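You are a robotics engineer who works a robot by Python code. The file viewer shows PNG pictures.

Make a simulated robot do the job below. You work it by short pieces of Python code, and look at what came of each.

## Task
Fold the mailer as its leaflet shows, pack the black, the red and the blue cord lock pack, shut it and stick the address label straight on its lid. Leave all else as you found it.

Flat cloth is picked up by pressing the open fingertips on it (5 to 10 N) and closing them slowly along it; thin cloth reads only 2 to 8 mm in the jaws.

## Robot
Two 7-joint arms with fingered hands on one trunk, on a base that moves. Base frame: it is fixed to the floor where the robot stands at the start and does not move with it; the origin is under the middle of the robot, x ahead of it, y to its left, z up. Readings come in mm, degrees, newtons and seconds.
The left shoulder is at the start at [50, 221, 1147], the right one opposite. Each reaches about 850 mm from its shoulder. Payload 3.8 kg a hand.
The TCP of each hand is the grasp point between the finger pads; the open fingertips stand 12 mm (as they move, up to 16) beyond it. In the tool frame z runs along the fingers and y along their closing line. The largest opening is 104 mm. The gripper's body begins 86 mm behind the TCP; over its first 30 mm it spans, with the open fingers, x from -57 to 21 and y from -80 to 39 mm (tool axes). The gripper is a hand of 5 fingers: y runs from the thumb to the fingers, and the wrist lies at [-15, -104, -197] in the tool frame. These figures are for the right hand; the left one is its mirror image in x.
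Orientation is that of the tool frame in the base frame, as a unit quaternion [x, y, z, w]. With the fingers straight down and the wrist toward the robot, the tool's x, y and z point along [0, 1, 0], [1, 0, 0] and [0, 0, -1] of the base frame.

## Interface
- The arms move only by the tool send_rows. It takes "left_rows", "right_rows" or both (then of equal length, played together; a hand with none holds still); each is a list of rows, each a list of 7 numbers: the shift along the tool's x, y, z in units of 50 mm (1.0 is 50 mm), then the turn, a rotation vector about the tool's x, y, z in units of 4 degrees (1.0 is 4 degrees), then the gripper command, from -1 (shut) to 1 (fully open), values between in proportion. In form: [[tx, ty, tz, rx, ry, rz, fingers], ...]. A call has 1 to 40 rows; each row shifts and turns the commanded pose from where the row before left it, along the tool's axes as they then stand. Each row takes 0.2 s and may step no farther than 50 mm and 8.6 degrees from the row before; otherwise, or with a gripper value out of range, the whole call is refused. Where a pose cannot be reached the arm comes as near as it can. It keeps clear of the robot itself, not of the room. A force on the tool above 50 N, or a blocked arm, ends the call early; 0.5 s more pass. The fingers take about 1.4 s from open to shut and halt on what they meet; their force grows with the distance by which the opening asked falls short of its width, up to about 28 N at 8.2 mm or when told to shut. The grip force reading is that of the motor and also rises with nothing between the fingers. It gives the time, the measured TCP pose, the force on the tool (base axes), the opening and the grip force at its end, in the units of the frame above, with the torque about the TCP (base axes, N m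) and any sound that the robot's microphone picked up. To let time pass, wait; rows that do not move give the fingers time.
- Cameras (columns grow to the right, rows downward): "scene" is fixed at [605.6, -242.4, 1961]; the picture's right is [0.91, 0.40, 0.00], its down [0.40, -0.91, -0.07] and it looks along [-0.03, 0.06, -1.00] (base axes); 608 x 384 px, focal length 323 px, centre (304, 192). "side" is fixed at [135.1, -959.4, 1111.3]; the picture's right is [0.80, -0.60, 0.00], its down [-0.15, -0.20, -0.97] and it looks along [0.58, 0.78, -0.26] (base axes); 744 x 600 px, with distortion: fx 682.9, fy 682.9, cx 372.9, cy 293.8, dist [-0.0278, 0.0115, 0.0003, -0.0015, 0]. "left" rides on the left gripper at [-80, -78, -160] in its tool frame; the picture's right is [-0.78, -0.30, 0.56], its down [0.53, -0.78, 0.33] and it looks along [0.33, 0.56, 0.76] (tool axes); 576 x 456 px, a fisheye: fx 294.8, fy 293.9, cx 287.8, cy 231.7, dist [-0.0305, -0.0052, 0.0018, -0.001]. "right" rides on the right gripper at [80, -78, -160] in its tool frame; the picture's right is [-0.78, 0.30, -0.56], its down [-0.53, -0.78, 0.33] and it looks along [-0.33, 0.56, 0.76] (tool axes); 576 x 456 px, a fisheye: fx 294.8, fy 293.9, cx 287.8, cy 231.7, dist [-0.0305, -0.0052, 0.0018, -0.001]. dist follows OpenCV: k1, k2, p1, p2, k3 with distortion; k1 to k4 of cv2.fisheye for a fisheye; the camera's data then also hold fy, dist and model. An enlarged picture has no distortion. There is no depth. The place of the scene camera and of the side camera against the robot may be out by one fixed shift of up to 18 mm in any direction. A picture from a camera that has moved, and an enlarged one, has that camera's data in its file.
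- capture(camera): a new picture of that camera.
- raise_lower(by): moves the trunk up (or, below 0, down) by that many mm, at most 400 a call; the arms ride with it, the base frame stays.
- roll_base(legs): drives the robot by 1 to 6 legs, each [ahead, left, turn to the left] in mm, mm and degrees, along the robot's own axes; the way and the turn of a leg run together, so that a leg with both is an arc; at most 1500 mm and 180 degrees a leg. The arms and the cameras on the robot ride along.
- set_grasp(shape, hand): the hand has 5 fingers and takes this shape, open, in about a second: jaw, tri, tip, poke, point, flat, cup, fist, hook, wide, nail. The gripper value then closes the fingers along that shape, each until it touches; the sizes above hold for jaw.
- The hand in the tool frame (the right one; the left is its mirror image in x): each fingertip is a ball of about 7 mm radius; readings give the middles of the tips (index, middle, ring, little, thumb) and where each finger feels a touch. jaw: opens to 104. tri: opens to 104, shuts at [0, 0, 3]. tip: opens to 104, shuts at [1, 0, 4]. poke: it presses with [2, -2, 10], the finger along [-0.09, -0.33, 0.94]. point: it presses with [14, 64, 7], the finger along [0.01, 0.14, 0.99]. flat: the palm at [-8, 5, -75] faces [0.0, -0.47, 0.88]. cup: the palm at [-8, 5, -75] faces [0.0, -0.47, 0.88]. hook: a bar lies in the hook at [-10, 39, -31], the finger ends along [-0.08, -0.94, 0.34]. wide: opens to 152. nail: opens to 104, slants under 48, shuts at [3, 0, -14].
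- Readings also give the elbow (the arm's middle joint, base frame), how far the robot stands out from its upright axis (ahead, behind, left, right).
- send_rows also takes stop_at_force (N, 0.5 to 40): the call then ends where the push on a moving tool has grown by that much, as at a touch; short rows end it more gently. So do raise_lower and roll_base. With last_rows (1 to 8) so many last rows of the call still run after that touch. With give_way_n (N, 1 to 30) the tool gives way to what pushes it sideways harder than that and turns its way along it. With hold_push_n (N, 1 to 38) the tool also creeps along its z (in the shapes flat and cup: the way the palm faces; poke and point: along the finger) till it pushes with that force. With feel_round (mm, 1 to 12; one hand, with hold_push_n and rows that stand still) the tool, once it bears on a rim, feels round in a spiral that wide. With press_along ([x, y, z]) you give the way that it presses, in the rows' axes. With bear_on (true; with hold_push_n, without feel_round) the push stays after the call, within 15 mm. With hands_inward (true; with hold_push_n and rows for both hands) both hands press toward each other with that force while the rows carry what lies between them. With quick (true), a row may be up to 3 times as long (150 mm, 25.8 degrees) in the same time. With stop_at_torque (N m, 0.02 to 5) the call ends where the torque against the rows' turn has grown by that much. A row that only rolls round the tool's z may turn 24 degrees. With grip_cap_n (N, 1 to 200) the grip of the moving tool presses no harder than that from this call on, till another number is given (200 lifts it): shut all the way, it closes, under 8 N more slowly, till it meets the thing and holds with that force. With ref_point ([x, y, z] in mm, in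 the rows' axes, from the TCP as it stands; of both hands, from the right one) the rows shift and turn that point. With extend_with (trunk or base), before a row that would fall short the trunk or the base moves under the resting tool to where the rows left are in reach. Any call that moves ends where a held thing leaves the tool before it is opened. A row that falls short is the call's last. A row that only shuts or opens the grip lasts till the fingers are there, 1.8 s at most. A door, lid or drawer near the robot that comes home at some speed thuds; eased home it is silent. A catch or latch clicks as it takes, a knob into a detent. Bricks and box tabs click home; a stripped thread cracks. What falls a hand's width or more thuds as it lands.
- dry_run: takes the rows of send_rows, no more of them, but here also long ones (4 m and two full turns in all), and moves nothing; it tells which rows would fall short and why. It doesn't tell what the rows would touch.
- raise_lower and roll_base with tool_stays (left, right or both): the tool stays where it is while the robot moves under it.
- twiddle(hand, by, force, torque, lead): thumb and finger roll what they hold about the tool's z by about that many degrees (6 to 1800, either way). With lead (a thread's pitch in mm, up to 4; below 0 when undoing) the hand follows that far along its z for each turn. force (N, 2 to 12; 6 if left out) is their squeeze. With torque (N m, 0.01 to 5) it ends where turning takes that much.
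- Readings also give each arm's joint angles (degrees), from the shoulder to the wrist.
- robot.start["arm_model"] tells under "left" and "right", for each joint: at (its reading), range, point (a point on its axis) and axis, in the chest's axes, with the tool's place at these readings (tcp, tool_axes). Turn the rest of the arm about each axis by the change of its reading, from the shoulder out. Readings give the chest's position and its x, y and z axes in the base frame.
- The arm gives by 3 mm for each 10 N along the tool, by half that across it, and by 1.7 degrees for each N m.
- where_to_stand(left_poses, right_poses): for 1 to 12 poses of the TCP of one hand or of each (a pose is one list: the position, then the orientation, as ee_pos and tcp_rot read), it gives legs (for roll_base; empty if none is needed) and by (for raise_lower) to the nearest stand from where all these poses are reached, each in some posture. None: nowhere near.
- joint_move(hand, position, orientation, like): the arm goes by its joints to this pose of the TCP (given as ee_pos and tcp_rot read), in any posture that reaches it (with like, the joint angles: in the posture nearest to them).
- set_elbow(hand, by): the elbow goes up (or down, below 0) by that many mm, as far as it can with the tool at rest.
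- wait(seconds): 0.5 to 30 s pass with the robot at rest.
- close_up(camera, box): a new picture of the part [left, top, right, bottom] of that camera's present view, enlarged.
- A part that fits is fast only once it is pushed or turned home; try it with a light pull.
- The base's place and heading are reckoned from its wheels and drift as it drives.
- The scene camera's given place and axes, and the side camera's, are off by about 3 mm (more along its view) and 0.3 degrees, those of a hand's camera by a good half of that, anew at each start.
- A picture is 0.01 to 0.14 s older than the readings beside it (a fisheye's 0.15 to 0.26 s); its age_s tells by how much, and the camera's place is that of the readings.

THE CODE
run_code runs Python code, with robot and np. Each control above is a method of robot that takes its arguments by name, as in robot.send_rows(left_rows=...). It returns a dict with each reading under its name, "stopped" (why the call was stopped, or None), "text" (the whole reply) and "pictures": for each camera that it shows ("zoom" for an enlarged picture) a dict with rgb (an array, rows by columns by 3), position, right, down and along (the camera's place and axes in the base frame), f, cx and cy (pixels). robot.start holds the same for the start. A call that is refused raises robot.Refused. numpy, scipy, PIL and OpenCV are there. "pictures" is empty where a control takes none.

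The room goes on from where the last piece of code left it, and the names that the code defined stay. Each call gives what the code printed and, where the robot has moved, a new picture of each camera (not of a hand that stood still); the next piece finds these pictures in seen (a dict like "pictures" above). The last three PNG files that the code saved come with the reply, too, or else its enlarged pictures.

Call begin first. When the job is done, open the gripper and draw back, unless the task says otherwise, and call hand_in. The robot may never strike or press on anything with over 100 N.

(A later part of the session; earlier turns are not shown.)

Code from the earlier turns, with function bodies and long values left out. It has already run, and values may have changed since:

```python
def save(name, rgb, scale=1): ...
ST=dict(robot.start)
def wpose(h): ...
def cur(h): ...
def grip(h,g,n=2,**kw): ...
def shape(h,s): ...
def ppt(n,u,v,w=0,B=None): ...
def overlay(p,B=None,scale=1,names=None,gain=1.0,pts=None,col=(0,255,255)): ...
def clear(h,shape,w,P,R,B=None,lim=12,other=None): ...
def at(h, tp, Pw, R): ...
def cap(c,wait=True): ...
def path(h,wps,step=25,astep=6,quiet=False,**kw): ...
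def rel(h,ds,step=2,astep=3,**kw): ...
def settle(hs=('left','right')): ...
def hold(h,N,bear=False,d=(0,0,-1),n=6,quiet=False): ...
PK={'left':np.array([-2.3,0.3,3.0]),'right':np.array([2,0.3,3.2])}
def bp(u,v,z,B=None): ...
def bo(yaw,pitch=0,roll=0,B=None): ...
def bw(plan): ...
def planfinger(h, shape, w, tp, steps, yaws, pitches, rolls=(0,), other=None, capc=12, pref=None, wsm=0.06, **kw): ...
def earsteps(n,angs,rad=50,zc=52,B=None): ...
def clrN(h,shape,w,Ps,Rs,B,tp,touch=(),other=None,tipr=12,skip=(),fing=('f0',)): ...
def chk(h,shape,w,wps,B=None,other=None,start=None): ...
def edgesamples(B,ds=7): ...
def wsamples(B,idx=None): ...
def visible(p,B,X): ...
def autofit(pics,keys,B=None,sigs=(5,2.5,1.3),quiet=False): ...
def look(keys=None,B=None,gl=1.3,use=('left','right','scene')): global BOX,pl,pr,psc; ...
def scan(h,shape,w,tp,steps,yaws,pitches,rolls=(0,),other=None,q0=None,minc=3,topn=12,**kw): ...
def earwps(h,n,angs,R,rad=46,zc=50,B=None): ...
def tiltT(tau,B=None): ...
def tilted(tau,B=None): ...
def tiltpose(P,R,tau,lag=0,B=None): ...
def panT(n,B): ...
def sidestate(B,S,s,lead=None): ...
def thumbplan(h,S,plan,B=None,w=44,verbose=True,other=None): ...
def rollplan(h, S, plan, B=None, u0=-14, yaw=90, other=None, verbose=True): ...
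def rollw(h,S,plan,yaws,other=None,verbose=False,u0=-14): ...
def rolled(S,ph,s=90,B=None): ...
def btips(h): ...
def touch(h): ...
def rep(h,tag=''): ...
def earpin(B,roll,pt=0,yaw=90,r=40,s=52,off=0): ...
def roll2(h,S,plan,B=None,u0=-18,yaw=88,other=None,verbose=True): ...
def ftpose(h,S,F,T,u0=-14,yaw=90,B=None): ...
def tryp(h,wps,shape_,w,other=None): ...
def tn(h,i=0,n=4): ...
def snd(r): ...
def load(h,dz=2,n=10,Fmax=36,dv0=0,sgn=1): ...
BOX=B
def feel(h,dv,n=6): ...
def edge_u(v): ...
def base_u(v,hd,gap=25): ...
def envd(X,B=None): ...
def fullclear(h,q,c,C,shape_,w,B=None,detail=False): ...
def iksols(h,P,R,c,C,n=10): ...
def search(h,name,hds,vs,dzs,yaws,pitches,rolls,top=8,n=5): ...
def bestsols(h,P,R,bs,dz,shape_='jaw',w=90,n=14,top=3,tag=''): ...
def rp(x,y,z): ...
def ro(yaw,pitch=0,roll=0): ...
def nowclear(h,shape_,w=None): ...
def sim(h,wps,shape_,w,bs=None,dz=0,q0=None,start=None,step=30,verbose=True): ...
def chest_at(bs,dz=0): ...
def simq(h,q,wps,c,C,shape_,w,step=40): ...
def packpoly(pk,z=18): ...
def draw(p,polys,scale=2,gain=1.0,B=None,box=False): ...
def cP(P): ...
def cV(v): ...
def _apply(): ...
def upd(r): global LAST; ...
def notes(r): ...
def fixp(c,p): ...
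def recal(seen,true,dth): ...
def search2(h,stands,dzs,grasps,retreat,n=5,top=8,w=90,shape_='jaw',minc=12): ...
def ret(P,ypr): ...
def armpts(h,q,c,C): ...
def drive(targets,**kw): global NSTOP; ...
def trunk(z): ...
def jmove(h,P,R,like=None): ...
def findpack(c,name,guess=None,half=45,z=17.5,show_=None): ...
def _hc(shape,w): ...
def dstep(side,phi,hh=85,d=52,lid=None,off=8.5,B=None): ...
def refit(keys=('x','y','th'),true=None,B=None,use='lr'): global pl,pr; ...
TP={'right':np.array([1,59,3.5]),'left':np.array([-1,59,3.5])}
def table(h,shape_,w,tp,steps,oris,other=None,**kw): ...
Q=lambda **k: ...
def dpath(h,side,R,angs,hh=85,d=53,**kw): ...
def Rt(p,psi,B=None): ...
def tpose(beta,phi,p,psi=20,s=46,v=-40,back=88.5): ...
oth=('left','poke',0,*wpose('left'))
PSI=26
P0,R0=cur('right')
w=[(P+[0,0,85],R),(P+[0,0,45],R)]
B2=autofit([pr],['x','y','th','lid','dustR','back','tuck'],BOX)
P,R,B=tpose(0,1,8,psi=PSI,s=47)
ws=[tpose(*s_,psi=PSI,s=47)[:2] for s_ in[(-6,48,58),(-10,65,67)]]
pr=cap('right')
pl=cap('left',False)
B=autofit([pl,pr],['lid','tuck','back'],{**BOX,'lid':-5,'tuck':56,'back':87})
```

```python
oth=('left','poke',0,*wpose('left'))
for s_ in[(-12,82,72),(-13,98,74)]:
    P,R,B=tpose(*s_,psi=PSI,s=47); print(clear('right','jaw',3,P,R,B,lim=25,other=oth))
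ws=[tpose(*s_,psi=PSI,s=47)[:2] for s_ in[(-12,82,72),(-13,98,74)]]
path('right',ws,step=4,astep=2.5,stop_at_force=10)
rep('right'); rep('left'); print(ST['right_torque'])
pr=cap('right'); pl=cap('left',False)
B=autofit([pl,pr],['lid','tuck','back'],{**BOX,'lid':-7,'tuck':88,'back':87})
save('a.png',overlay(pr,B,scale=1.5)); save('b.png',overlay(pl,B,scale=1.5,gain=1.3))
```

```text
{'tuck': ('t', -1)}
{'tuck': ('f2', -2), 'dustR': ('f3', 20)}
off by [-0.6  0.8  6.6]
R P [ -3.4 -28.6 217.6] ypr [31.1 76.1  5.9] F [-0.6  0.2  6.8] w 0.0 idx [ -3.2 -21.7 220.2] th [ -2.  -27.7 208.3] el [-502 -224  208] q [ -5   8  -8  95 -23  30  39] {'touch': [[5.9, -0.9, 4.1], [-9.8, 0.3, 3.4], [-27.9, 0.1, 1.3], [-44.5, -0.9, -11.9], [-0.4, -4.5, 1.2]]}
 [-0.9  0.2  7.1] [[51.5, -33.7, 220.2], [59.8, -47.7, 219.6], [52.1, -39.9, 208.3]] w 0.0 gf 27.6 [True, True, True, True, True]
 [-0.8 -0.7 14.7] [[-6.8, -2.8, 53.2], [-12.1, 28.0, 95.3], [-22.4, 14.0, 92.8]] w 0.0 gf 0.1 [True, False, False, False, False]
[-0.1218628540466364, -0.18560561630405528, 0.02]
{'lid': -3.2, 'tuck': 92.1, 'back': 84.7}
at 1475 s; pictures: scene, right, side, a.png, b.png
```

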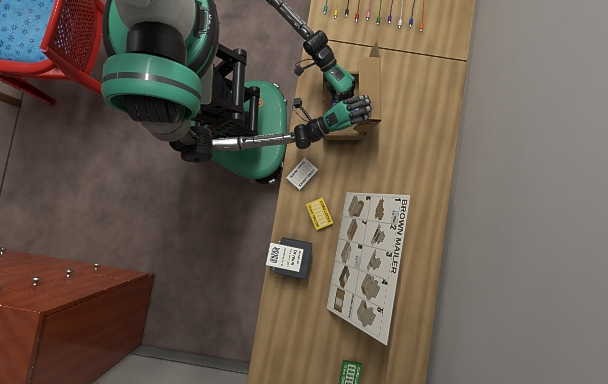

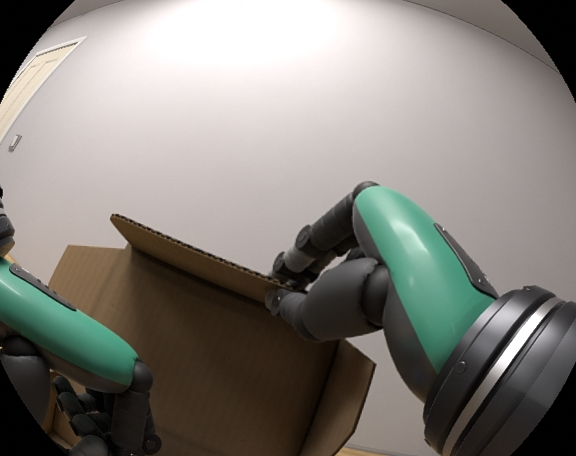

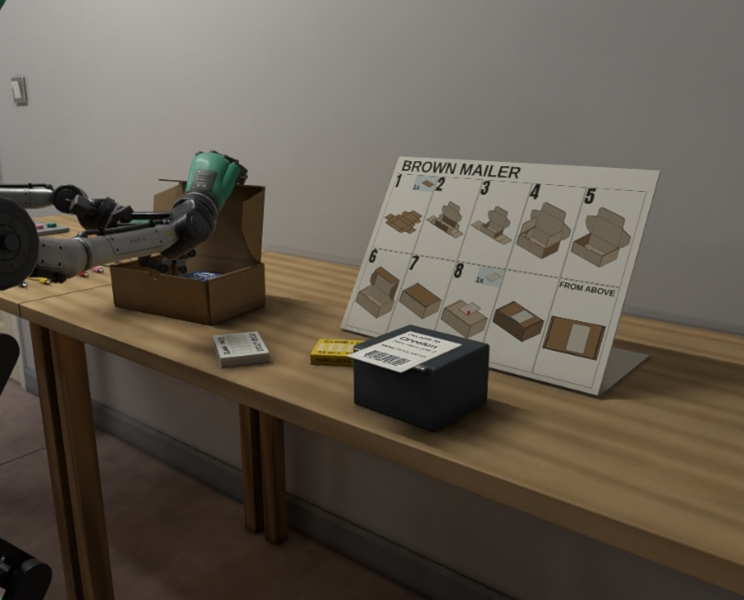

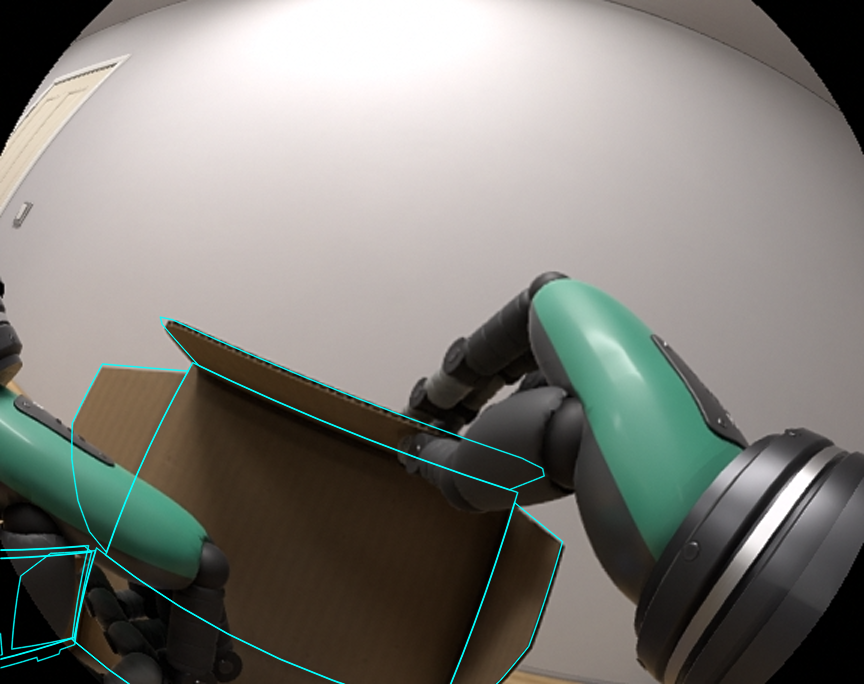

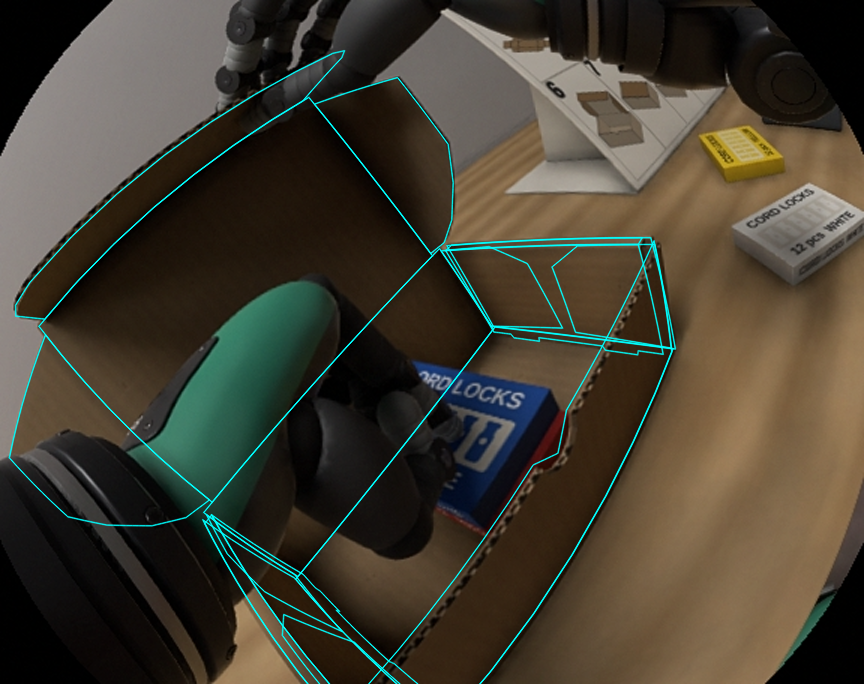

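```python
ws=[tpose(*s_,psi=PSI,s=47)[:2] for s_ in[(-2,70,64)]]
path('right',ws,step=5,astep=2.5)
rep('right')
grip('right',44/52-1,n=3)
P0,R0=cur('right')
path('right',[(P0-R0[:,2]*55,R0),(P0-R0[:,2]*75+[-10,-50,30],bo(20,35,10))],step=12,astep=4)
pr=cap('right'); pl=cap('left',False)
B=autofit([pl,pr],['lid','tuck','back','dustR'],{**BOX,'lid':0,'tuck':68,'back':87})
save('a.png',overlay(pr,B,scale=1.5)); save('b.png',overlay(pl,B,scale=1.5,gain=1.3))
```

```text
R P [-24.4 -32.2 231.5] ypr [29.6 66.5 10.5] F [0.6 0.4 0.8] w 0.0 idx [-23.7 -25.2 233.9] th [-25.6 -30.7 223.4] el [-520 -264  217] q [-10  16 -12 110 -22  11  46] {'touch': [[5.4, -0.8, 3.0], [-9.9, -1.3, 4.3], [-26.4, -0.5, -0.4], [-42.8, -1.2, -11.6], [0.1, -4.5, 2.6]]}
 [0.3 2.1 2.9] [[30.5, -35.1, 234.3], [38.7, -49.0, 232.2], [28.1, -40.3, 223.8]] w 0.0 gf 28.0 [True, True, True, True, True]
R P [ -93.5 -122.1  290.5] ypr [26.2 35.4  9.9] F [ 0.2  0.9 -0.2] w 43.2 idx [ -72.3 -107.7  305.2] th [-115.6 -128.5  271.4] el [-490 -471  420] q [-29  75   9 140  10 -24  68] 
{'lid': 4.0, 'tuck': 61.5, 'back': 83.6, 'dustR': 82.8}
at 1483 s; pictures: scene, right, side, a.png, b.png
```

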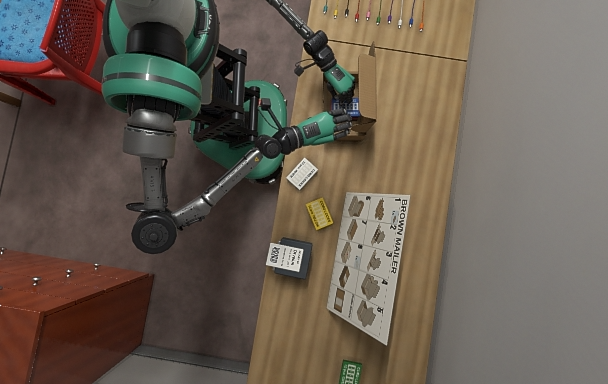

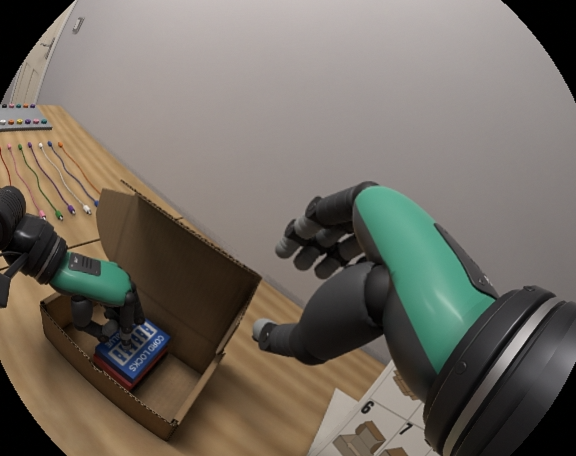

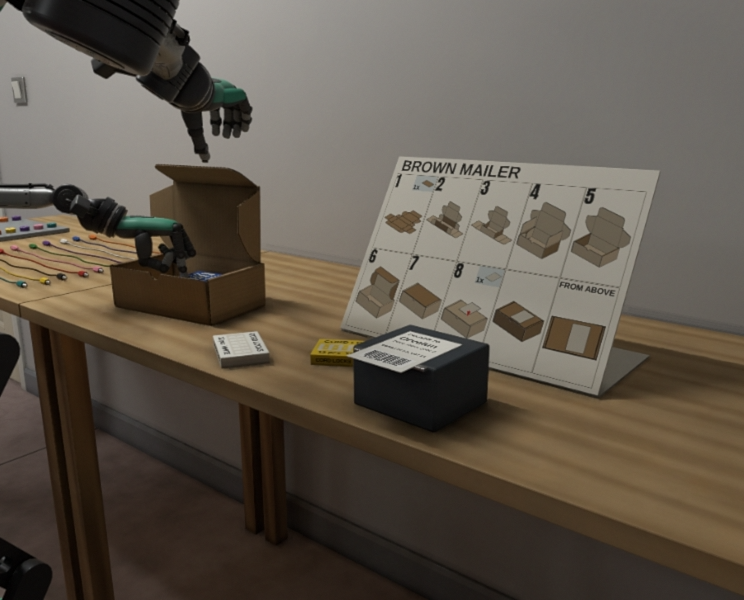

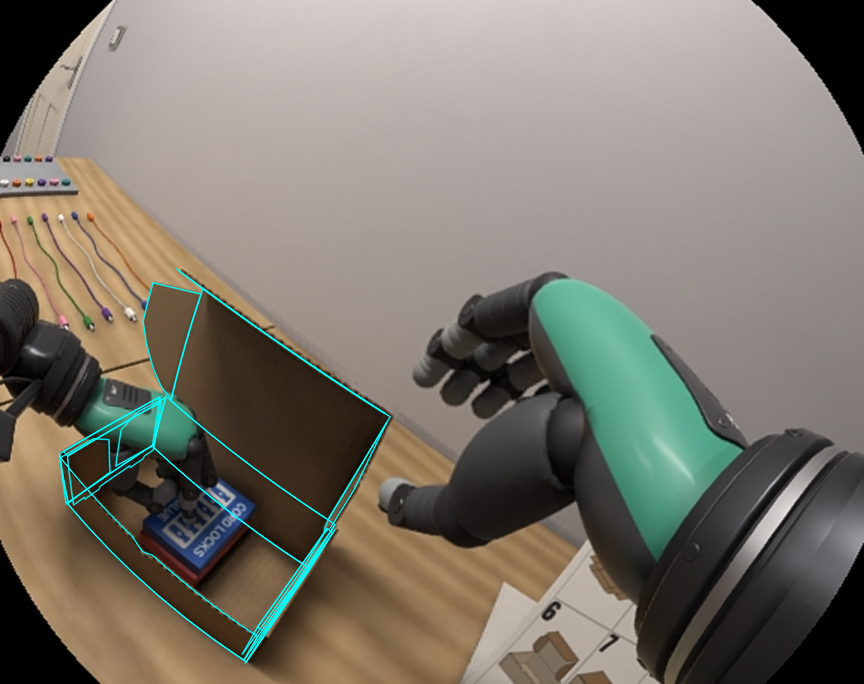

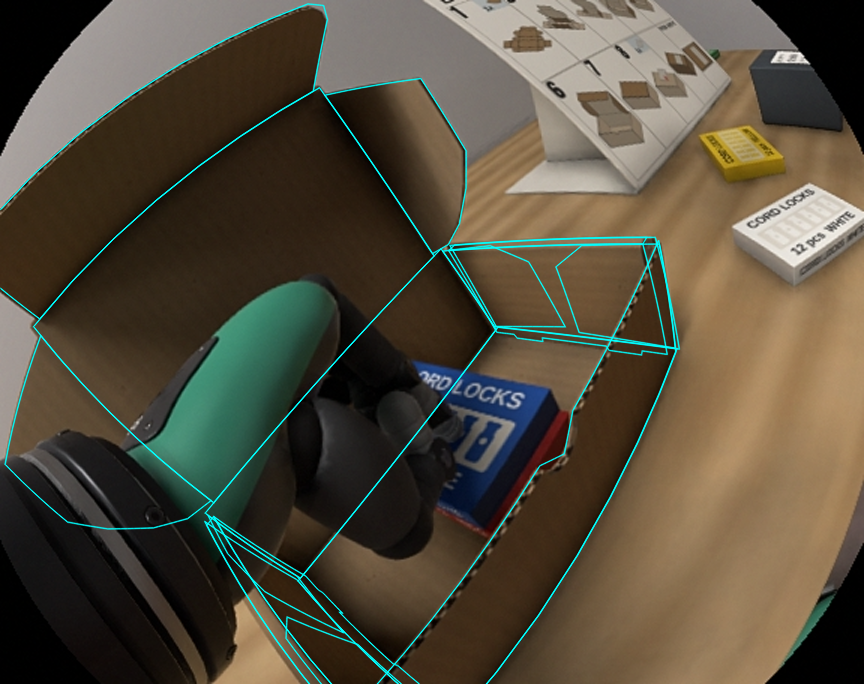

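```python
BOX.update(back=84,lid=3.6,tuck=61.5,dustR=83,x=-58.3,y=7.0)
sth=[(bp(-12,-12,60),{**BOX,'dustL':a,'lid':l,'back':b},()) for a,l,b in((0,3.6,84),(50,12,89),(102,3,89))]
scan('right','poke',0,PK['right'],sth,[10,20,30,40,50],[15,22,28],[-10,0,10,20],topn=8)
st=[dstep('L',a,hh=85,d=54,lid=l,B={**BOX,'back':b}) for a,l,b in((0,3.6,84),(20,8,89),(45,10,89),(70,6,89),(90,3,89),(105,2,89))]
Rh=bo(35,20,5); Ph=at('right',PK['right'],bp(-12,-12,60),Rh)
TP['left']=np.array([0,56.7,2.9])
table('left','tip',104,TP['left'],st,[(-33,2,-28),(-35,5,-35),(-40,10,-35),(-30,0,-40)],other=('right','poke',0,Ph,Rh))
```

```text
[ 50.  15. -10.] clr 20.6 front:t step 0 ikerr 0.0 margin 41 [ 37  49 -71 103  32 -24  10] elz 325
[40. 15.  0.] clr 20.2 front:t step 0 ikerr 0.0 margin 42 [ 33  48 -65 102  32 -26  21] elz 316
[ 40.  15. -10.] clr 17.2 front:t step 0 ikerr 0.0 margin 38 [ 27  45 -61 106  15 -33  24] elz 299
[30. 15.  0.] clr 17.2 front:t step 0 ikerr 0.0 margin 39 [ 24  44 -56 105  15 -35  35] elz 291
[20. 15. 10.] clr 15.5 front:t step 0 ikerr 0.0 margin 39 [ 19  42 -51 105  13 -35  46] elz 281
[20. 15.  0.] clr 15.3 front:t step 0 ikerr 0.0 margin 37 [ 18  39 -51 107   3 -43  45] elz 270
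[ 30.  15. -10.] clr 15.2 front:t step 0 ikerr 0.0 margin 37 [ 21  40 -56 107   3 -42  34] elz 277
[10. 15.  0.] clr 14.4 front:t step 0 ikerr 0.0 margin 36 [ 14  33 -49 108  -8 -52  52] elz 251
(-33, 2, -28) 11:dustL:f0 16:dustL:f0 18:dustL:f0 17:dustL:f0 17:dustL:f0 16:dustL:f0
(-35, 5, -35) 12:dustL:f0 17:dustL:f0 19:dustL:f0 19:dustL:f0 18:dustL:f0 17:dustL:f0
(-40, 10, -35) 11:dustL:f0 17:dustL:f0 19:dustL:f0 20:dustL:f0 19:dustL:f0 18:dustL:f0
(-30, 0, -40) 13:dustL:f0 18:dustL:f0 21:dustL:f0 20:dustL:f0 19:dustL:f0 18:dustL:f0
at 1483 s; pictures: none, as the robot has not moved
```

```python
Rl=bo(-45,22,-10)
rel('left',[0,0,10],step=2,quiet=True); settle(('left',))
wl=[(at('left',PK['left'],bp(-25,12,110),Rl),Rl),(at('left',PK['left'],bp(-60,90,180),Rl),Rl),(at('left',PK['left'],bp(-40,190,260),bo(-35,10,-28)),bo(-35,10,-28))]
print(chk('left','poke',0,wl)); sim('left',wl,'poke',0)
path('left',wl,step=18,astep=5)
shape('left','tip'); shape('right','poke'); TP['left']=np.array(ST['left_fingertips'][0])
pr=cap('right'); pl=cap('left',False)
B=autofit([pl,pr],['x','y','th','lid','tuck','back','dustR','front'],BOX)
save('a.png',overlay(pr,B,scale=1.5)); save('b.png',overlay(pl,B,scale=1.5,gain=1.3))
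```

```text
off by [-1.6  0.6 -8.9]
clear [(21.6, 'front:t'), (25.5, 'tuck:palm'), (44.8, 'tuck:f3')]
21.6
[-84.  19. 112.] (32.2, 'box:t') err 0.0 mg 40 [ 18  26 -46 104  33 -37   7] el [-443.  369.  242.]
[-127.   93.  182.] (25.0, 'box:palm') err 0.0 mg 20 [ 14  44 -38 124  42 -41  12] el [-478.  450.  285.]
[-117.  195.  261.] (47.2, 'box:f2') err 0.0 mg 20 [ 22  60 -26 120  83 -51  13] el [-473.  507.  359.]
L P [-114.7  197.5  260.3] ypr [-28.7  10.2 -28.1] F [ 0.6 -0.2  0.4] w 0.0 idx [-115.9  193.7  258.7] th [-117.7  212.7  298.8] el [-477  496  341] q [ 19  56 -21 119  81 -54  12] 
{'x': -57.7, 'y': 4.6, 'th': 6.4, 'lid': 1.2, 'tuck': 63.6, 'back': 84.5, 'dustR': 87.8, 'front': 85.8}
at 1492 s; pictures: scene, right, left, side, a.png, b.png
```

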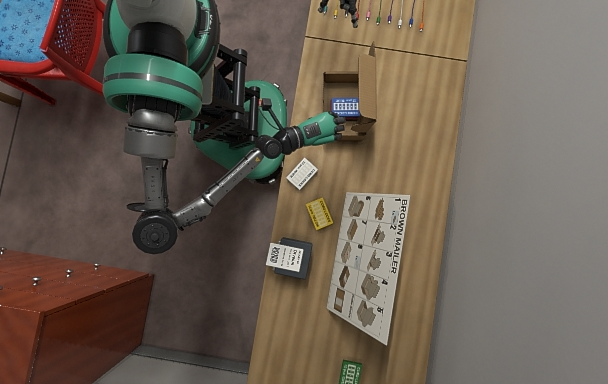

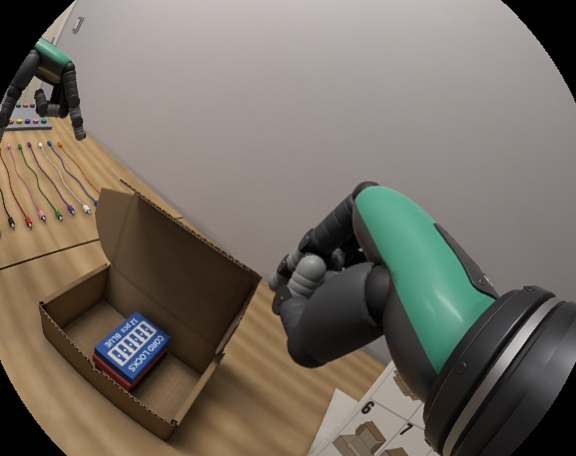

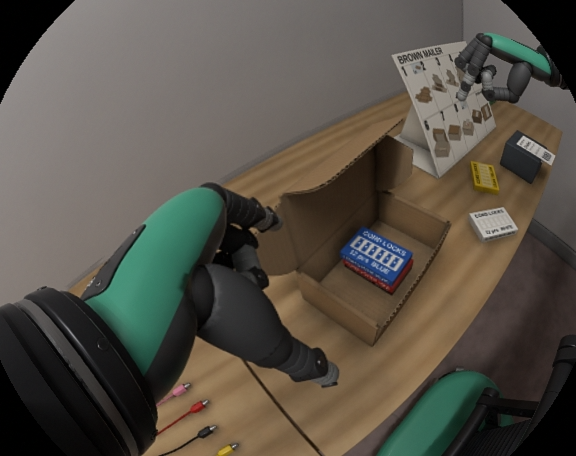

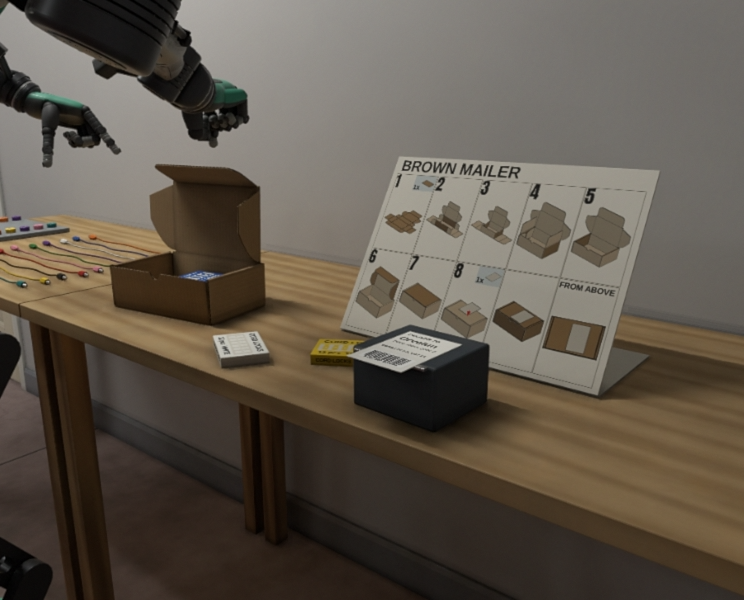

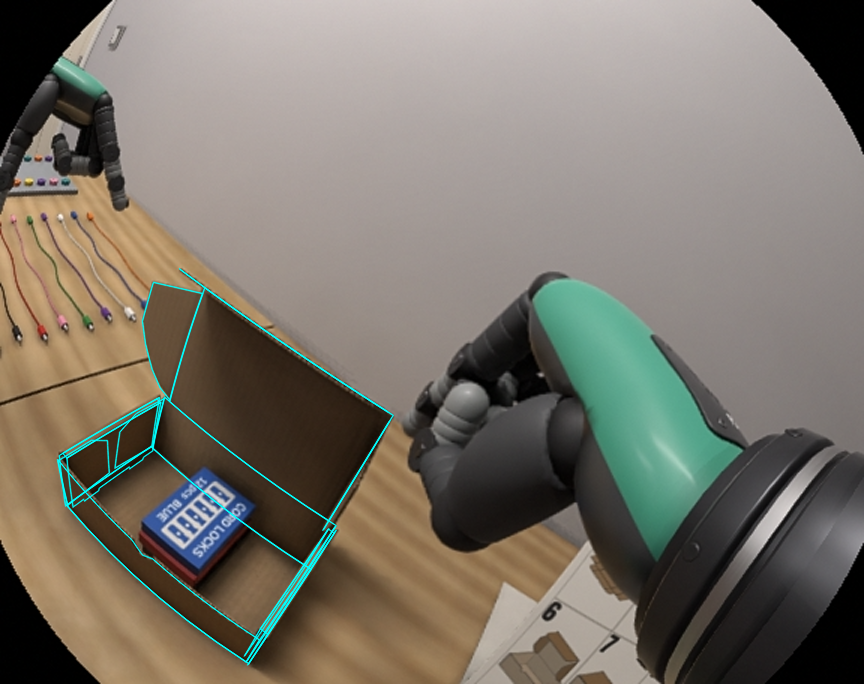

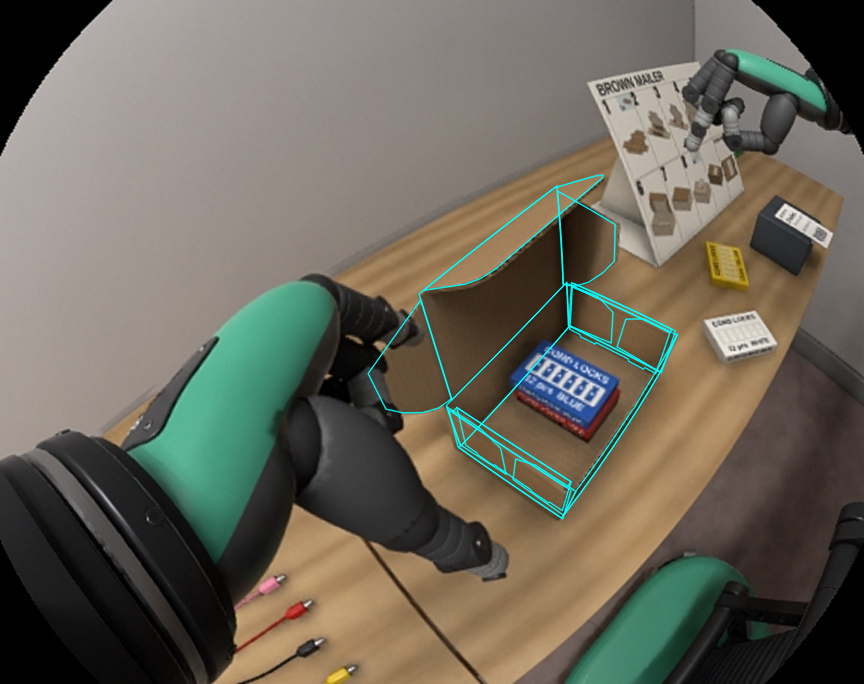

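```python
BOX.update(x=-58.3,y=7.0,th=6.0,back=84.3,lid=2.4,tuck=62,dustR=83,front=86)
Rl=bo(-35,4,-33)
Q=lambda **k: dstep('L',0,**k)[0]
wl=[(at('left',TP['left'],Q(hh=180,d=68,off=0),Rl),Rl),(at('left',TP['left'],Q(hh=140,d=62,off=22),Rl),Rl),(at('left',TP['left'],Q(hh=86,d=54,off=22),Rl),Rl)]
Rr=bo(42,18,0)
wr=[(at('right',PK['right'],bp(-60,-70,190),Rr),Rr),(at('right',PK['right'],bp(-25,-18,115),Rr),Rr),(at('right',PK['right'],bp(-10,-8,72),Rr),Rr)]
a=chk('left','tip',104,wl); sim('left',wl,'tip',104); b=chk('right','poke',0,wr,other=('left','tip',104,*wl[-1])); sim('right',wr,'poke',0)
if min(a,b)>10:
    path('left',wl,step=18,astep=5); path('right',wr,step=18,astep=5)
    rel('right',[0,0,-20],step=2,stop_at_force=3)
    hold('right',15,bear=True)
    print(btips('left')[0],btips('right')[0])
```

```text
clear [(62.1, 'dustL:f0'), (29.2, 'dustL:f0'), (11.9, 'dustL:f0')]
[-42. 213. 254.] (61.9, 'box:f0') err 0.0 mg 33 [ 38  45 -30  94  88 -66   1] el [-399.  461.  336.]
[-22. 209. 213.] (28.8, 'box:f0') err 0.0 mg 50 [ 39  41 -33  86  87 -64  -5] el [-387.  444.  326.]
[-24. 200. 159.] (11.5, 'box:f0') err 0.0 mg 54 [ 35  38 -34  82  86 -60 -10] el [-393.  430.  308.]
clear [(34.4, 'tuck:f3'), (22.9, 'tuck:palm'), (29.5, 'front:t')]
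[-110.  -71.  193.] (33.9, 'box:f3') err 0.0 mg 7 [ 26  72 -49 128  50 -29  15] el [-412. -452.  403.]
[-81. -16. 118.] (22.8, 'box:palm') err 0.0 mg 19 [ 25  52 -53 113  39 -30  12] el [-385. -395.  323.]
[-67.  -4.  75.] (29.0, 'box:t') err 0.0 mg 35 [ 26  46 -55 104  39 -26   8] el [-378. -372.  302.]
L P [-25.4 200.  156.4] ypr [-28.6   3.7 -33. ] F [ 0.5  0.3 -0.5] w 103.9 idx [ 26.7 172.6 158. ] th [-78.4 224.7 151.3] el [-396  425  302] q [ 34  36 -32  82  84 -61 -10] 
R P [-63.9  -5.1  77.3] ypr [47.9 18.  -0.5] F [-1.  -0.2  0.3] w 0.3 idx [-65.6  -3.4  74.2] th [-79.4 -12.6 114.6] el [-381 -372  302] q [ 25  46 -54 103  39 -27   7] 
  > stopped in row 10 (right hand): the force on the tool changed by as much as was asked
R P [-66.   -5.5  59.6] ypr [47.9 18.  -0.5] F [-0.4 -0.6  1.1] w 0.3 idx [-66.7  -3.5  56.1] th [-81.5 -13.1  96.9] el [-382 -366  298] q [ 24  44 -55 101  38 -24   6] {'touch': [[4.1, 1.7, 10.3], None, None, None, None]}
R P [-67.4  -5.5  57.7] ypr [47.9 19.  -0.5] F [-2.3 -2.6 14.2] w 0.3 idx [-66.9  -1.3  55.5] th [-83.3 -13.4  94.8] el [-384 -363  293] q [ 24  44 -55 100  38 -23   6] {'touch': [[3.9, 5.4, 10.9], None, None, None, None]}
[100.9 155.2 159.9] [-9.4 -7.4 55.5]
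at 1504 s; pictures: scene, right, left, side
```

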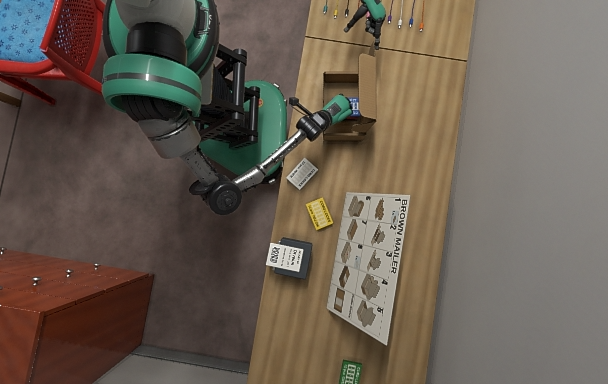

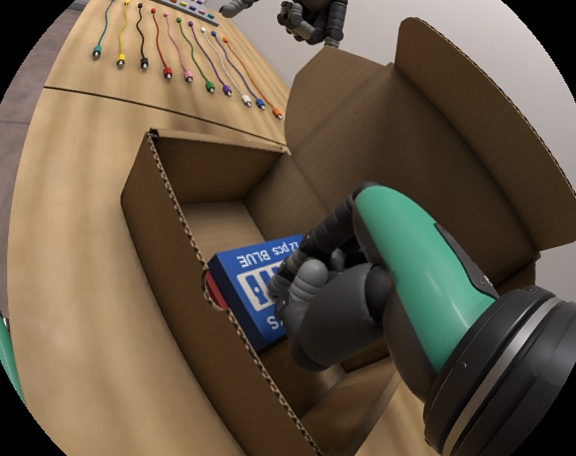

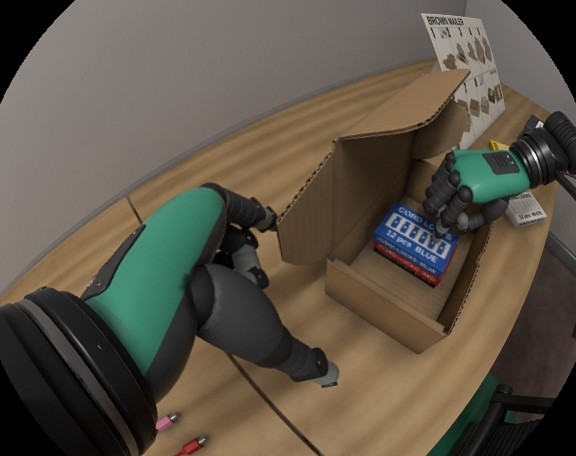

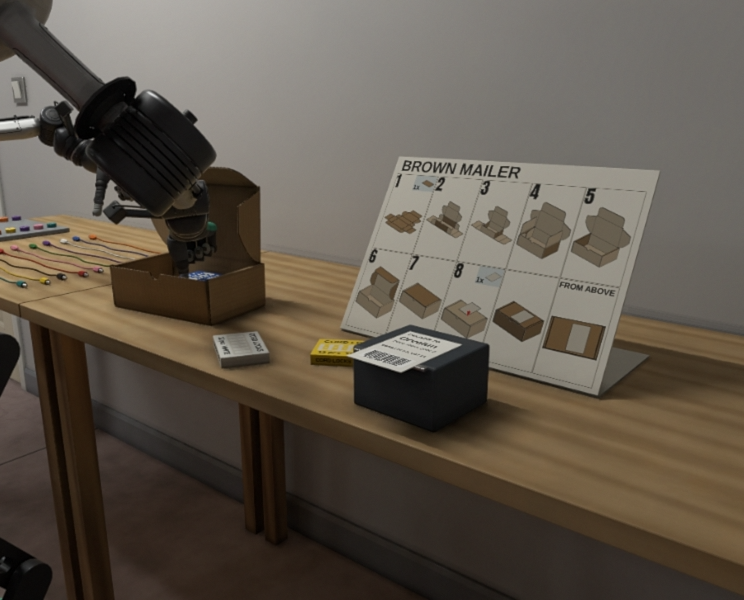

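```python
def dpath2(h,side,R,angs,hh=85,d=52,**kw):
    wps=[(at(h,TP[h],dstep(side,a,hh=hh,d=d,lid=l,B={**BOX,'back':b})[0],R),R) for a,l,b in angs]
    return path(h,wps,step=5,astep=3,**kw)
dpath2('left','L',Rl,[(0,2.4,84.3),(5,6,87),(15,8,89),(30,9,89),(45,8,89),(55,7,89),(70,7,89),(85,6,89),(102,4,89)],stop_at_force=8)
rep('left'); rep('right')
pr=cap('right'); pl=cap('left',False)
B=autofit([pl],['x','y','th','lid','dustL','back','tuck'],{**BOX,'dustL':97,'lid':4,'back':88})
B2=autofit([pr],['x','y','th','lid','dustL','back','tuck'],B)
save('a.png',overlay(pr,B2,scale=1.5)); save('b.png',overlay(pl,B,scale=1.5,gain=1.3))
```

```text
L P [-108.1  132.6  156.2] ypr [-28.5   3.7 -32.9] F [ 0.4  1.8 -0.1] w 90.2 idx [-67.5 107.8 155.3] th [-161.2  157.3  151.1] el [-447  440  290] q [ 21  41 -33 105  73 -54   7] {'touch': [[-4.3, 52.9, 11.5], None, None, None, None]}
 [ 0.1 -0.3 -0.2] [[1.7, 101.4, 155.1], [-22.6, 160.7, 190.2], [-86.3, 160.4, 150.9]] w 90.2 gf 0.1 [True, False, False, False, False]
 [-1.5 -1.5 14.9] [[-11.2, -9.4, 53.2], [-18.6, -28.8, 100.1], [-26.6, -16.0, 93.9]] w 0.3 gf 0.0 [True, False, False, False, False]
{'x': -59.5, 'y': 8.8, 'th': 6.2, 'lid': -0.6, 'dustL': 99.3, 'back': 91.2, 'tuck': 66.3}
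{'x': -58.5, 'y': 4.7, 'th': 5.7, 'lid': 0.8, 'dustL': 98.7, 'back': 90.9, 'tuck': 61.9}
at 1515 s; pictures: scene, left, side, a.png, b.png
```

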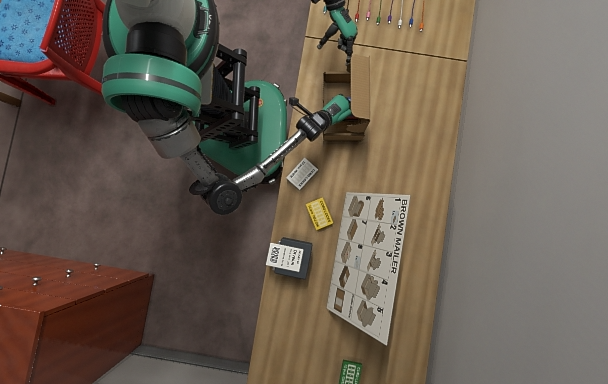

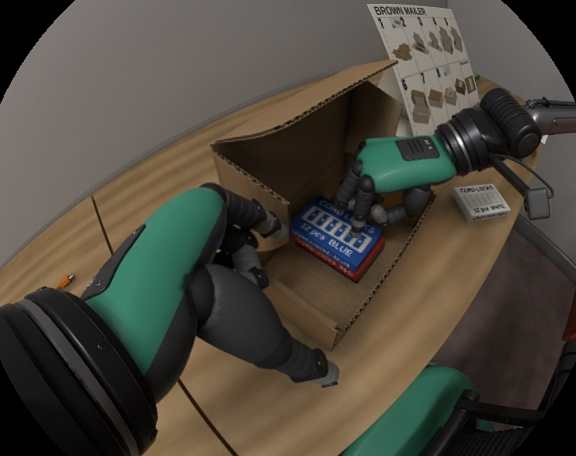

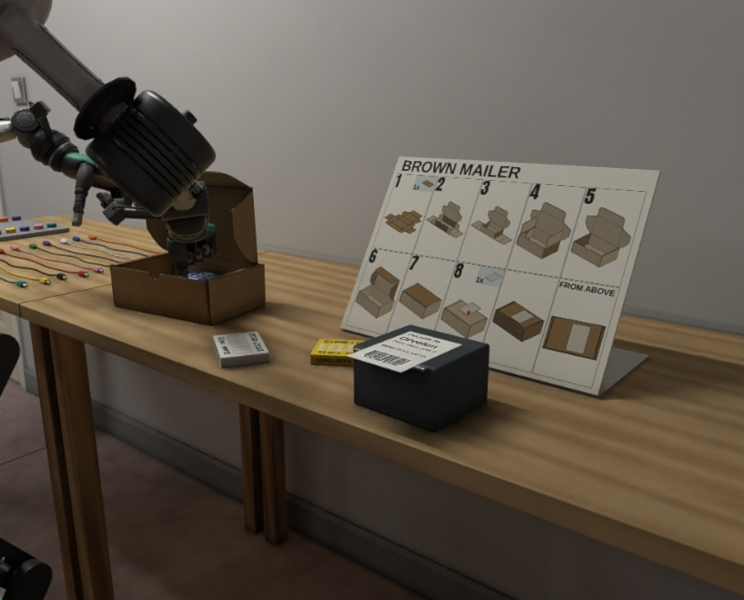

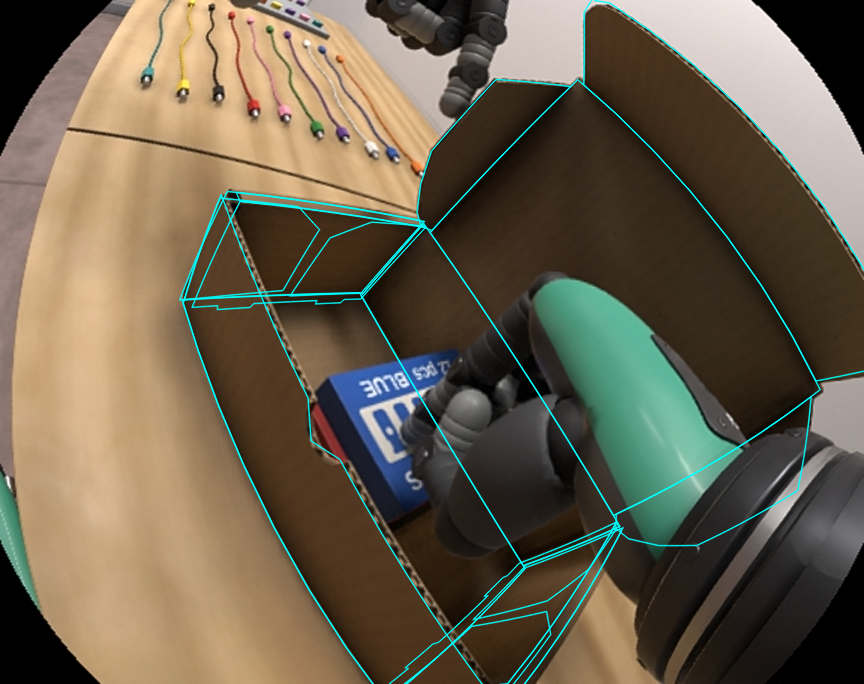

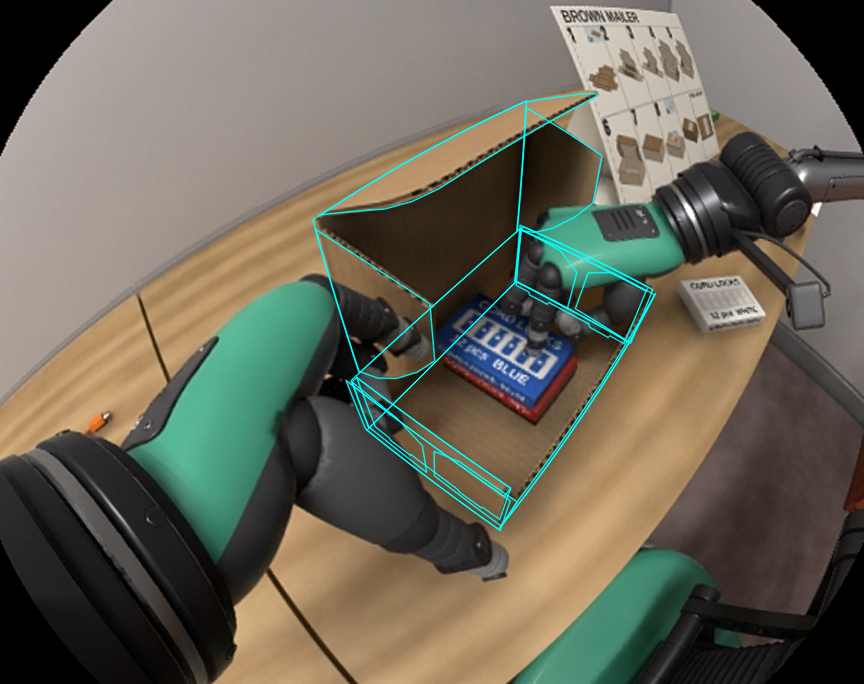

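```python
dpath2('left','L',Rl,[(105.5,4,89),(90,3,89),(70,2,89),(50,2,89)])
P0,R0=cur('left')
path('left',[(P0+[-10,25,60],R0),(P0+[-30,20,130],bo(-25,10,-20))],step=15,astep=5)
pr=cap('right'); pl=cap('left',False)
B=autofit([pl],['x','y','th','lid','dustL','dustR','back','tuck','front'],{**BOX,'dustL':78,'lid':1,'back':90})
B2=autofit([pr],['x','y','th','lid','dustL','back','tuck'],B)
save('a.png',overlay(pr,B2,scale=1.5)); save('b.png',overlay(pl,B,scale=1.5,gain=1.3))
```

```text
L P [-93.5 177.3 157.7] ypr [-28.6   3.8 -32.9] F [-0.5 -0.7  0.9] w 95.0 idx [-45.7 151.4 157.1] th [-146.5  202.   152.5] el [-447  453  299] q [ 22  43 -30 100  81 -56  -1] 
L P [-122.   197.2  288.7] ypr [-18.6   9.9 -20.1] F [-0.3  0.2  0.2] w 95.0 idx [-70.  182.1 293.5] th [-177.9  211.1  277.1] el [-476  504  354] q [ 20  58 -20 130  61 -59  33] 
{'x': -58.9, 'y': 8.7, 'th': 5.9, 'lid': -6.5, 'dustL': 73.1, 'dustR': 84.9, 'back': 94.9, 'tuck': 63.9, 'front': 79.7}
{'x': -58.1, 'y': 3.6, 'th': 5.9, 'lid': 1.7, 'dustL': 73.5, 'back': 89.9, 'tuck': 62.7}
at 1526 s; pictures: scene, left, side, a.png, b.png
```

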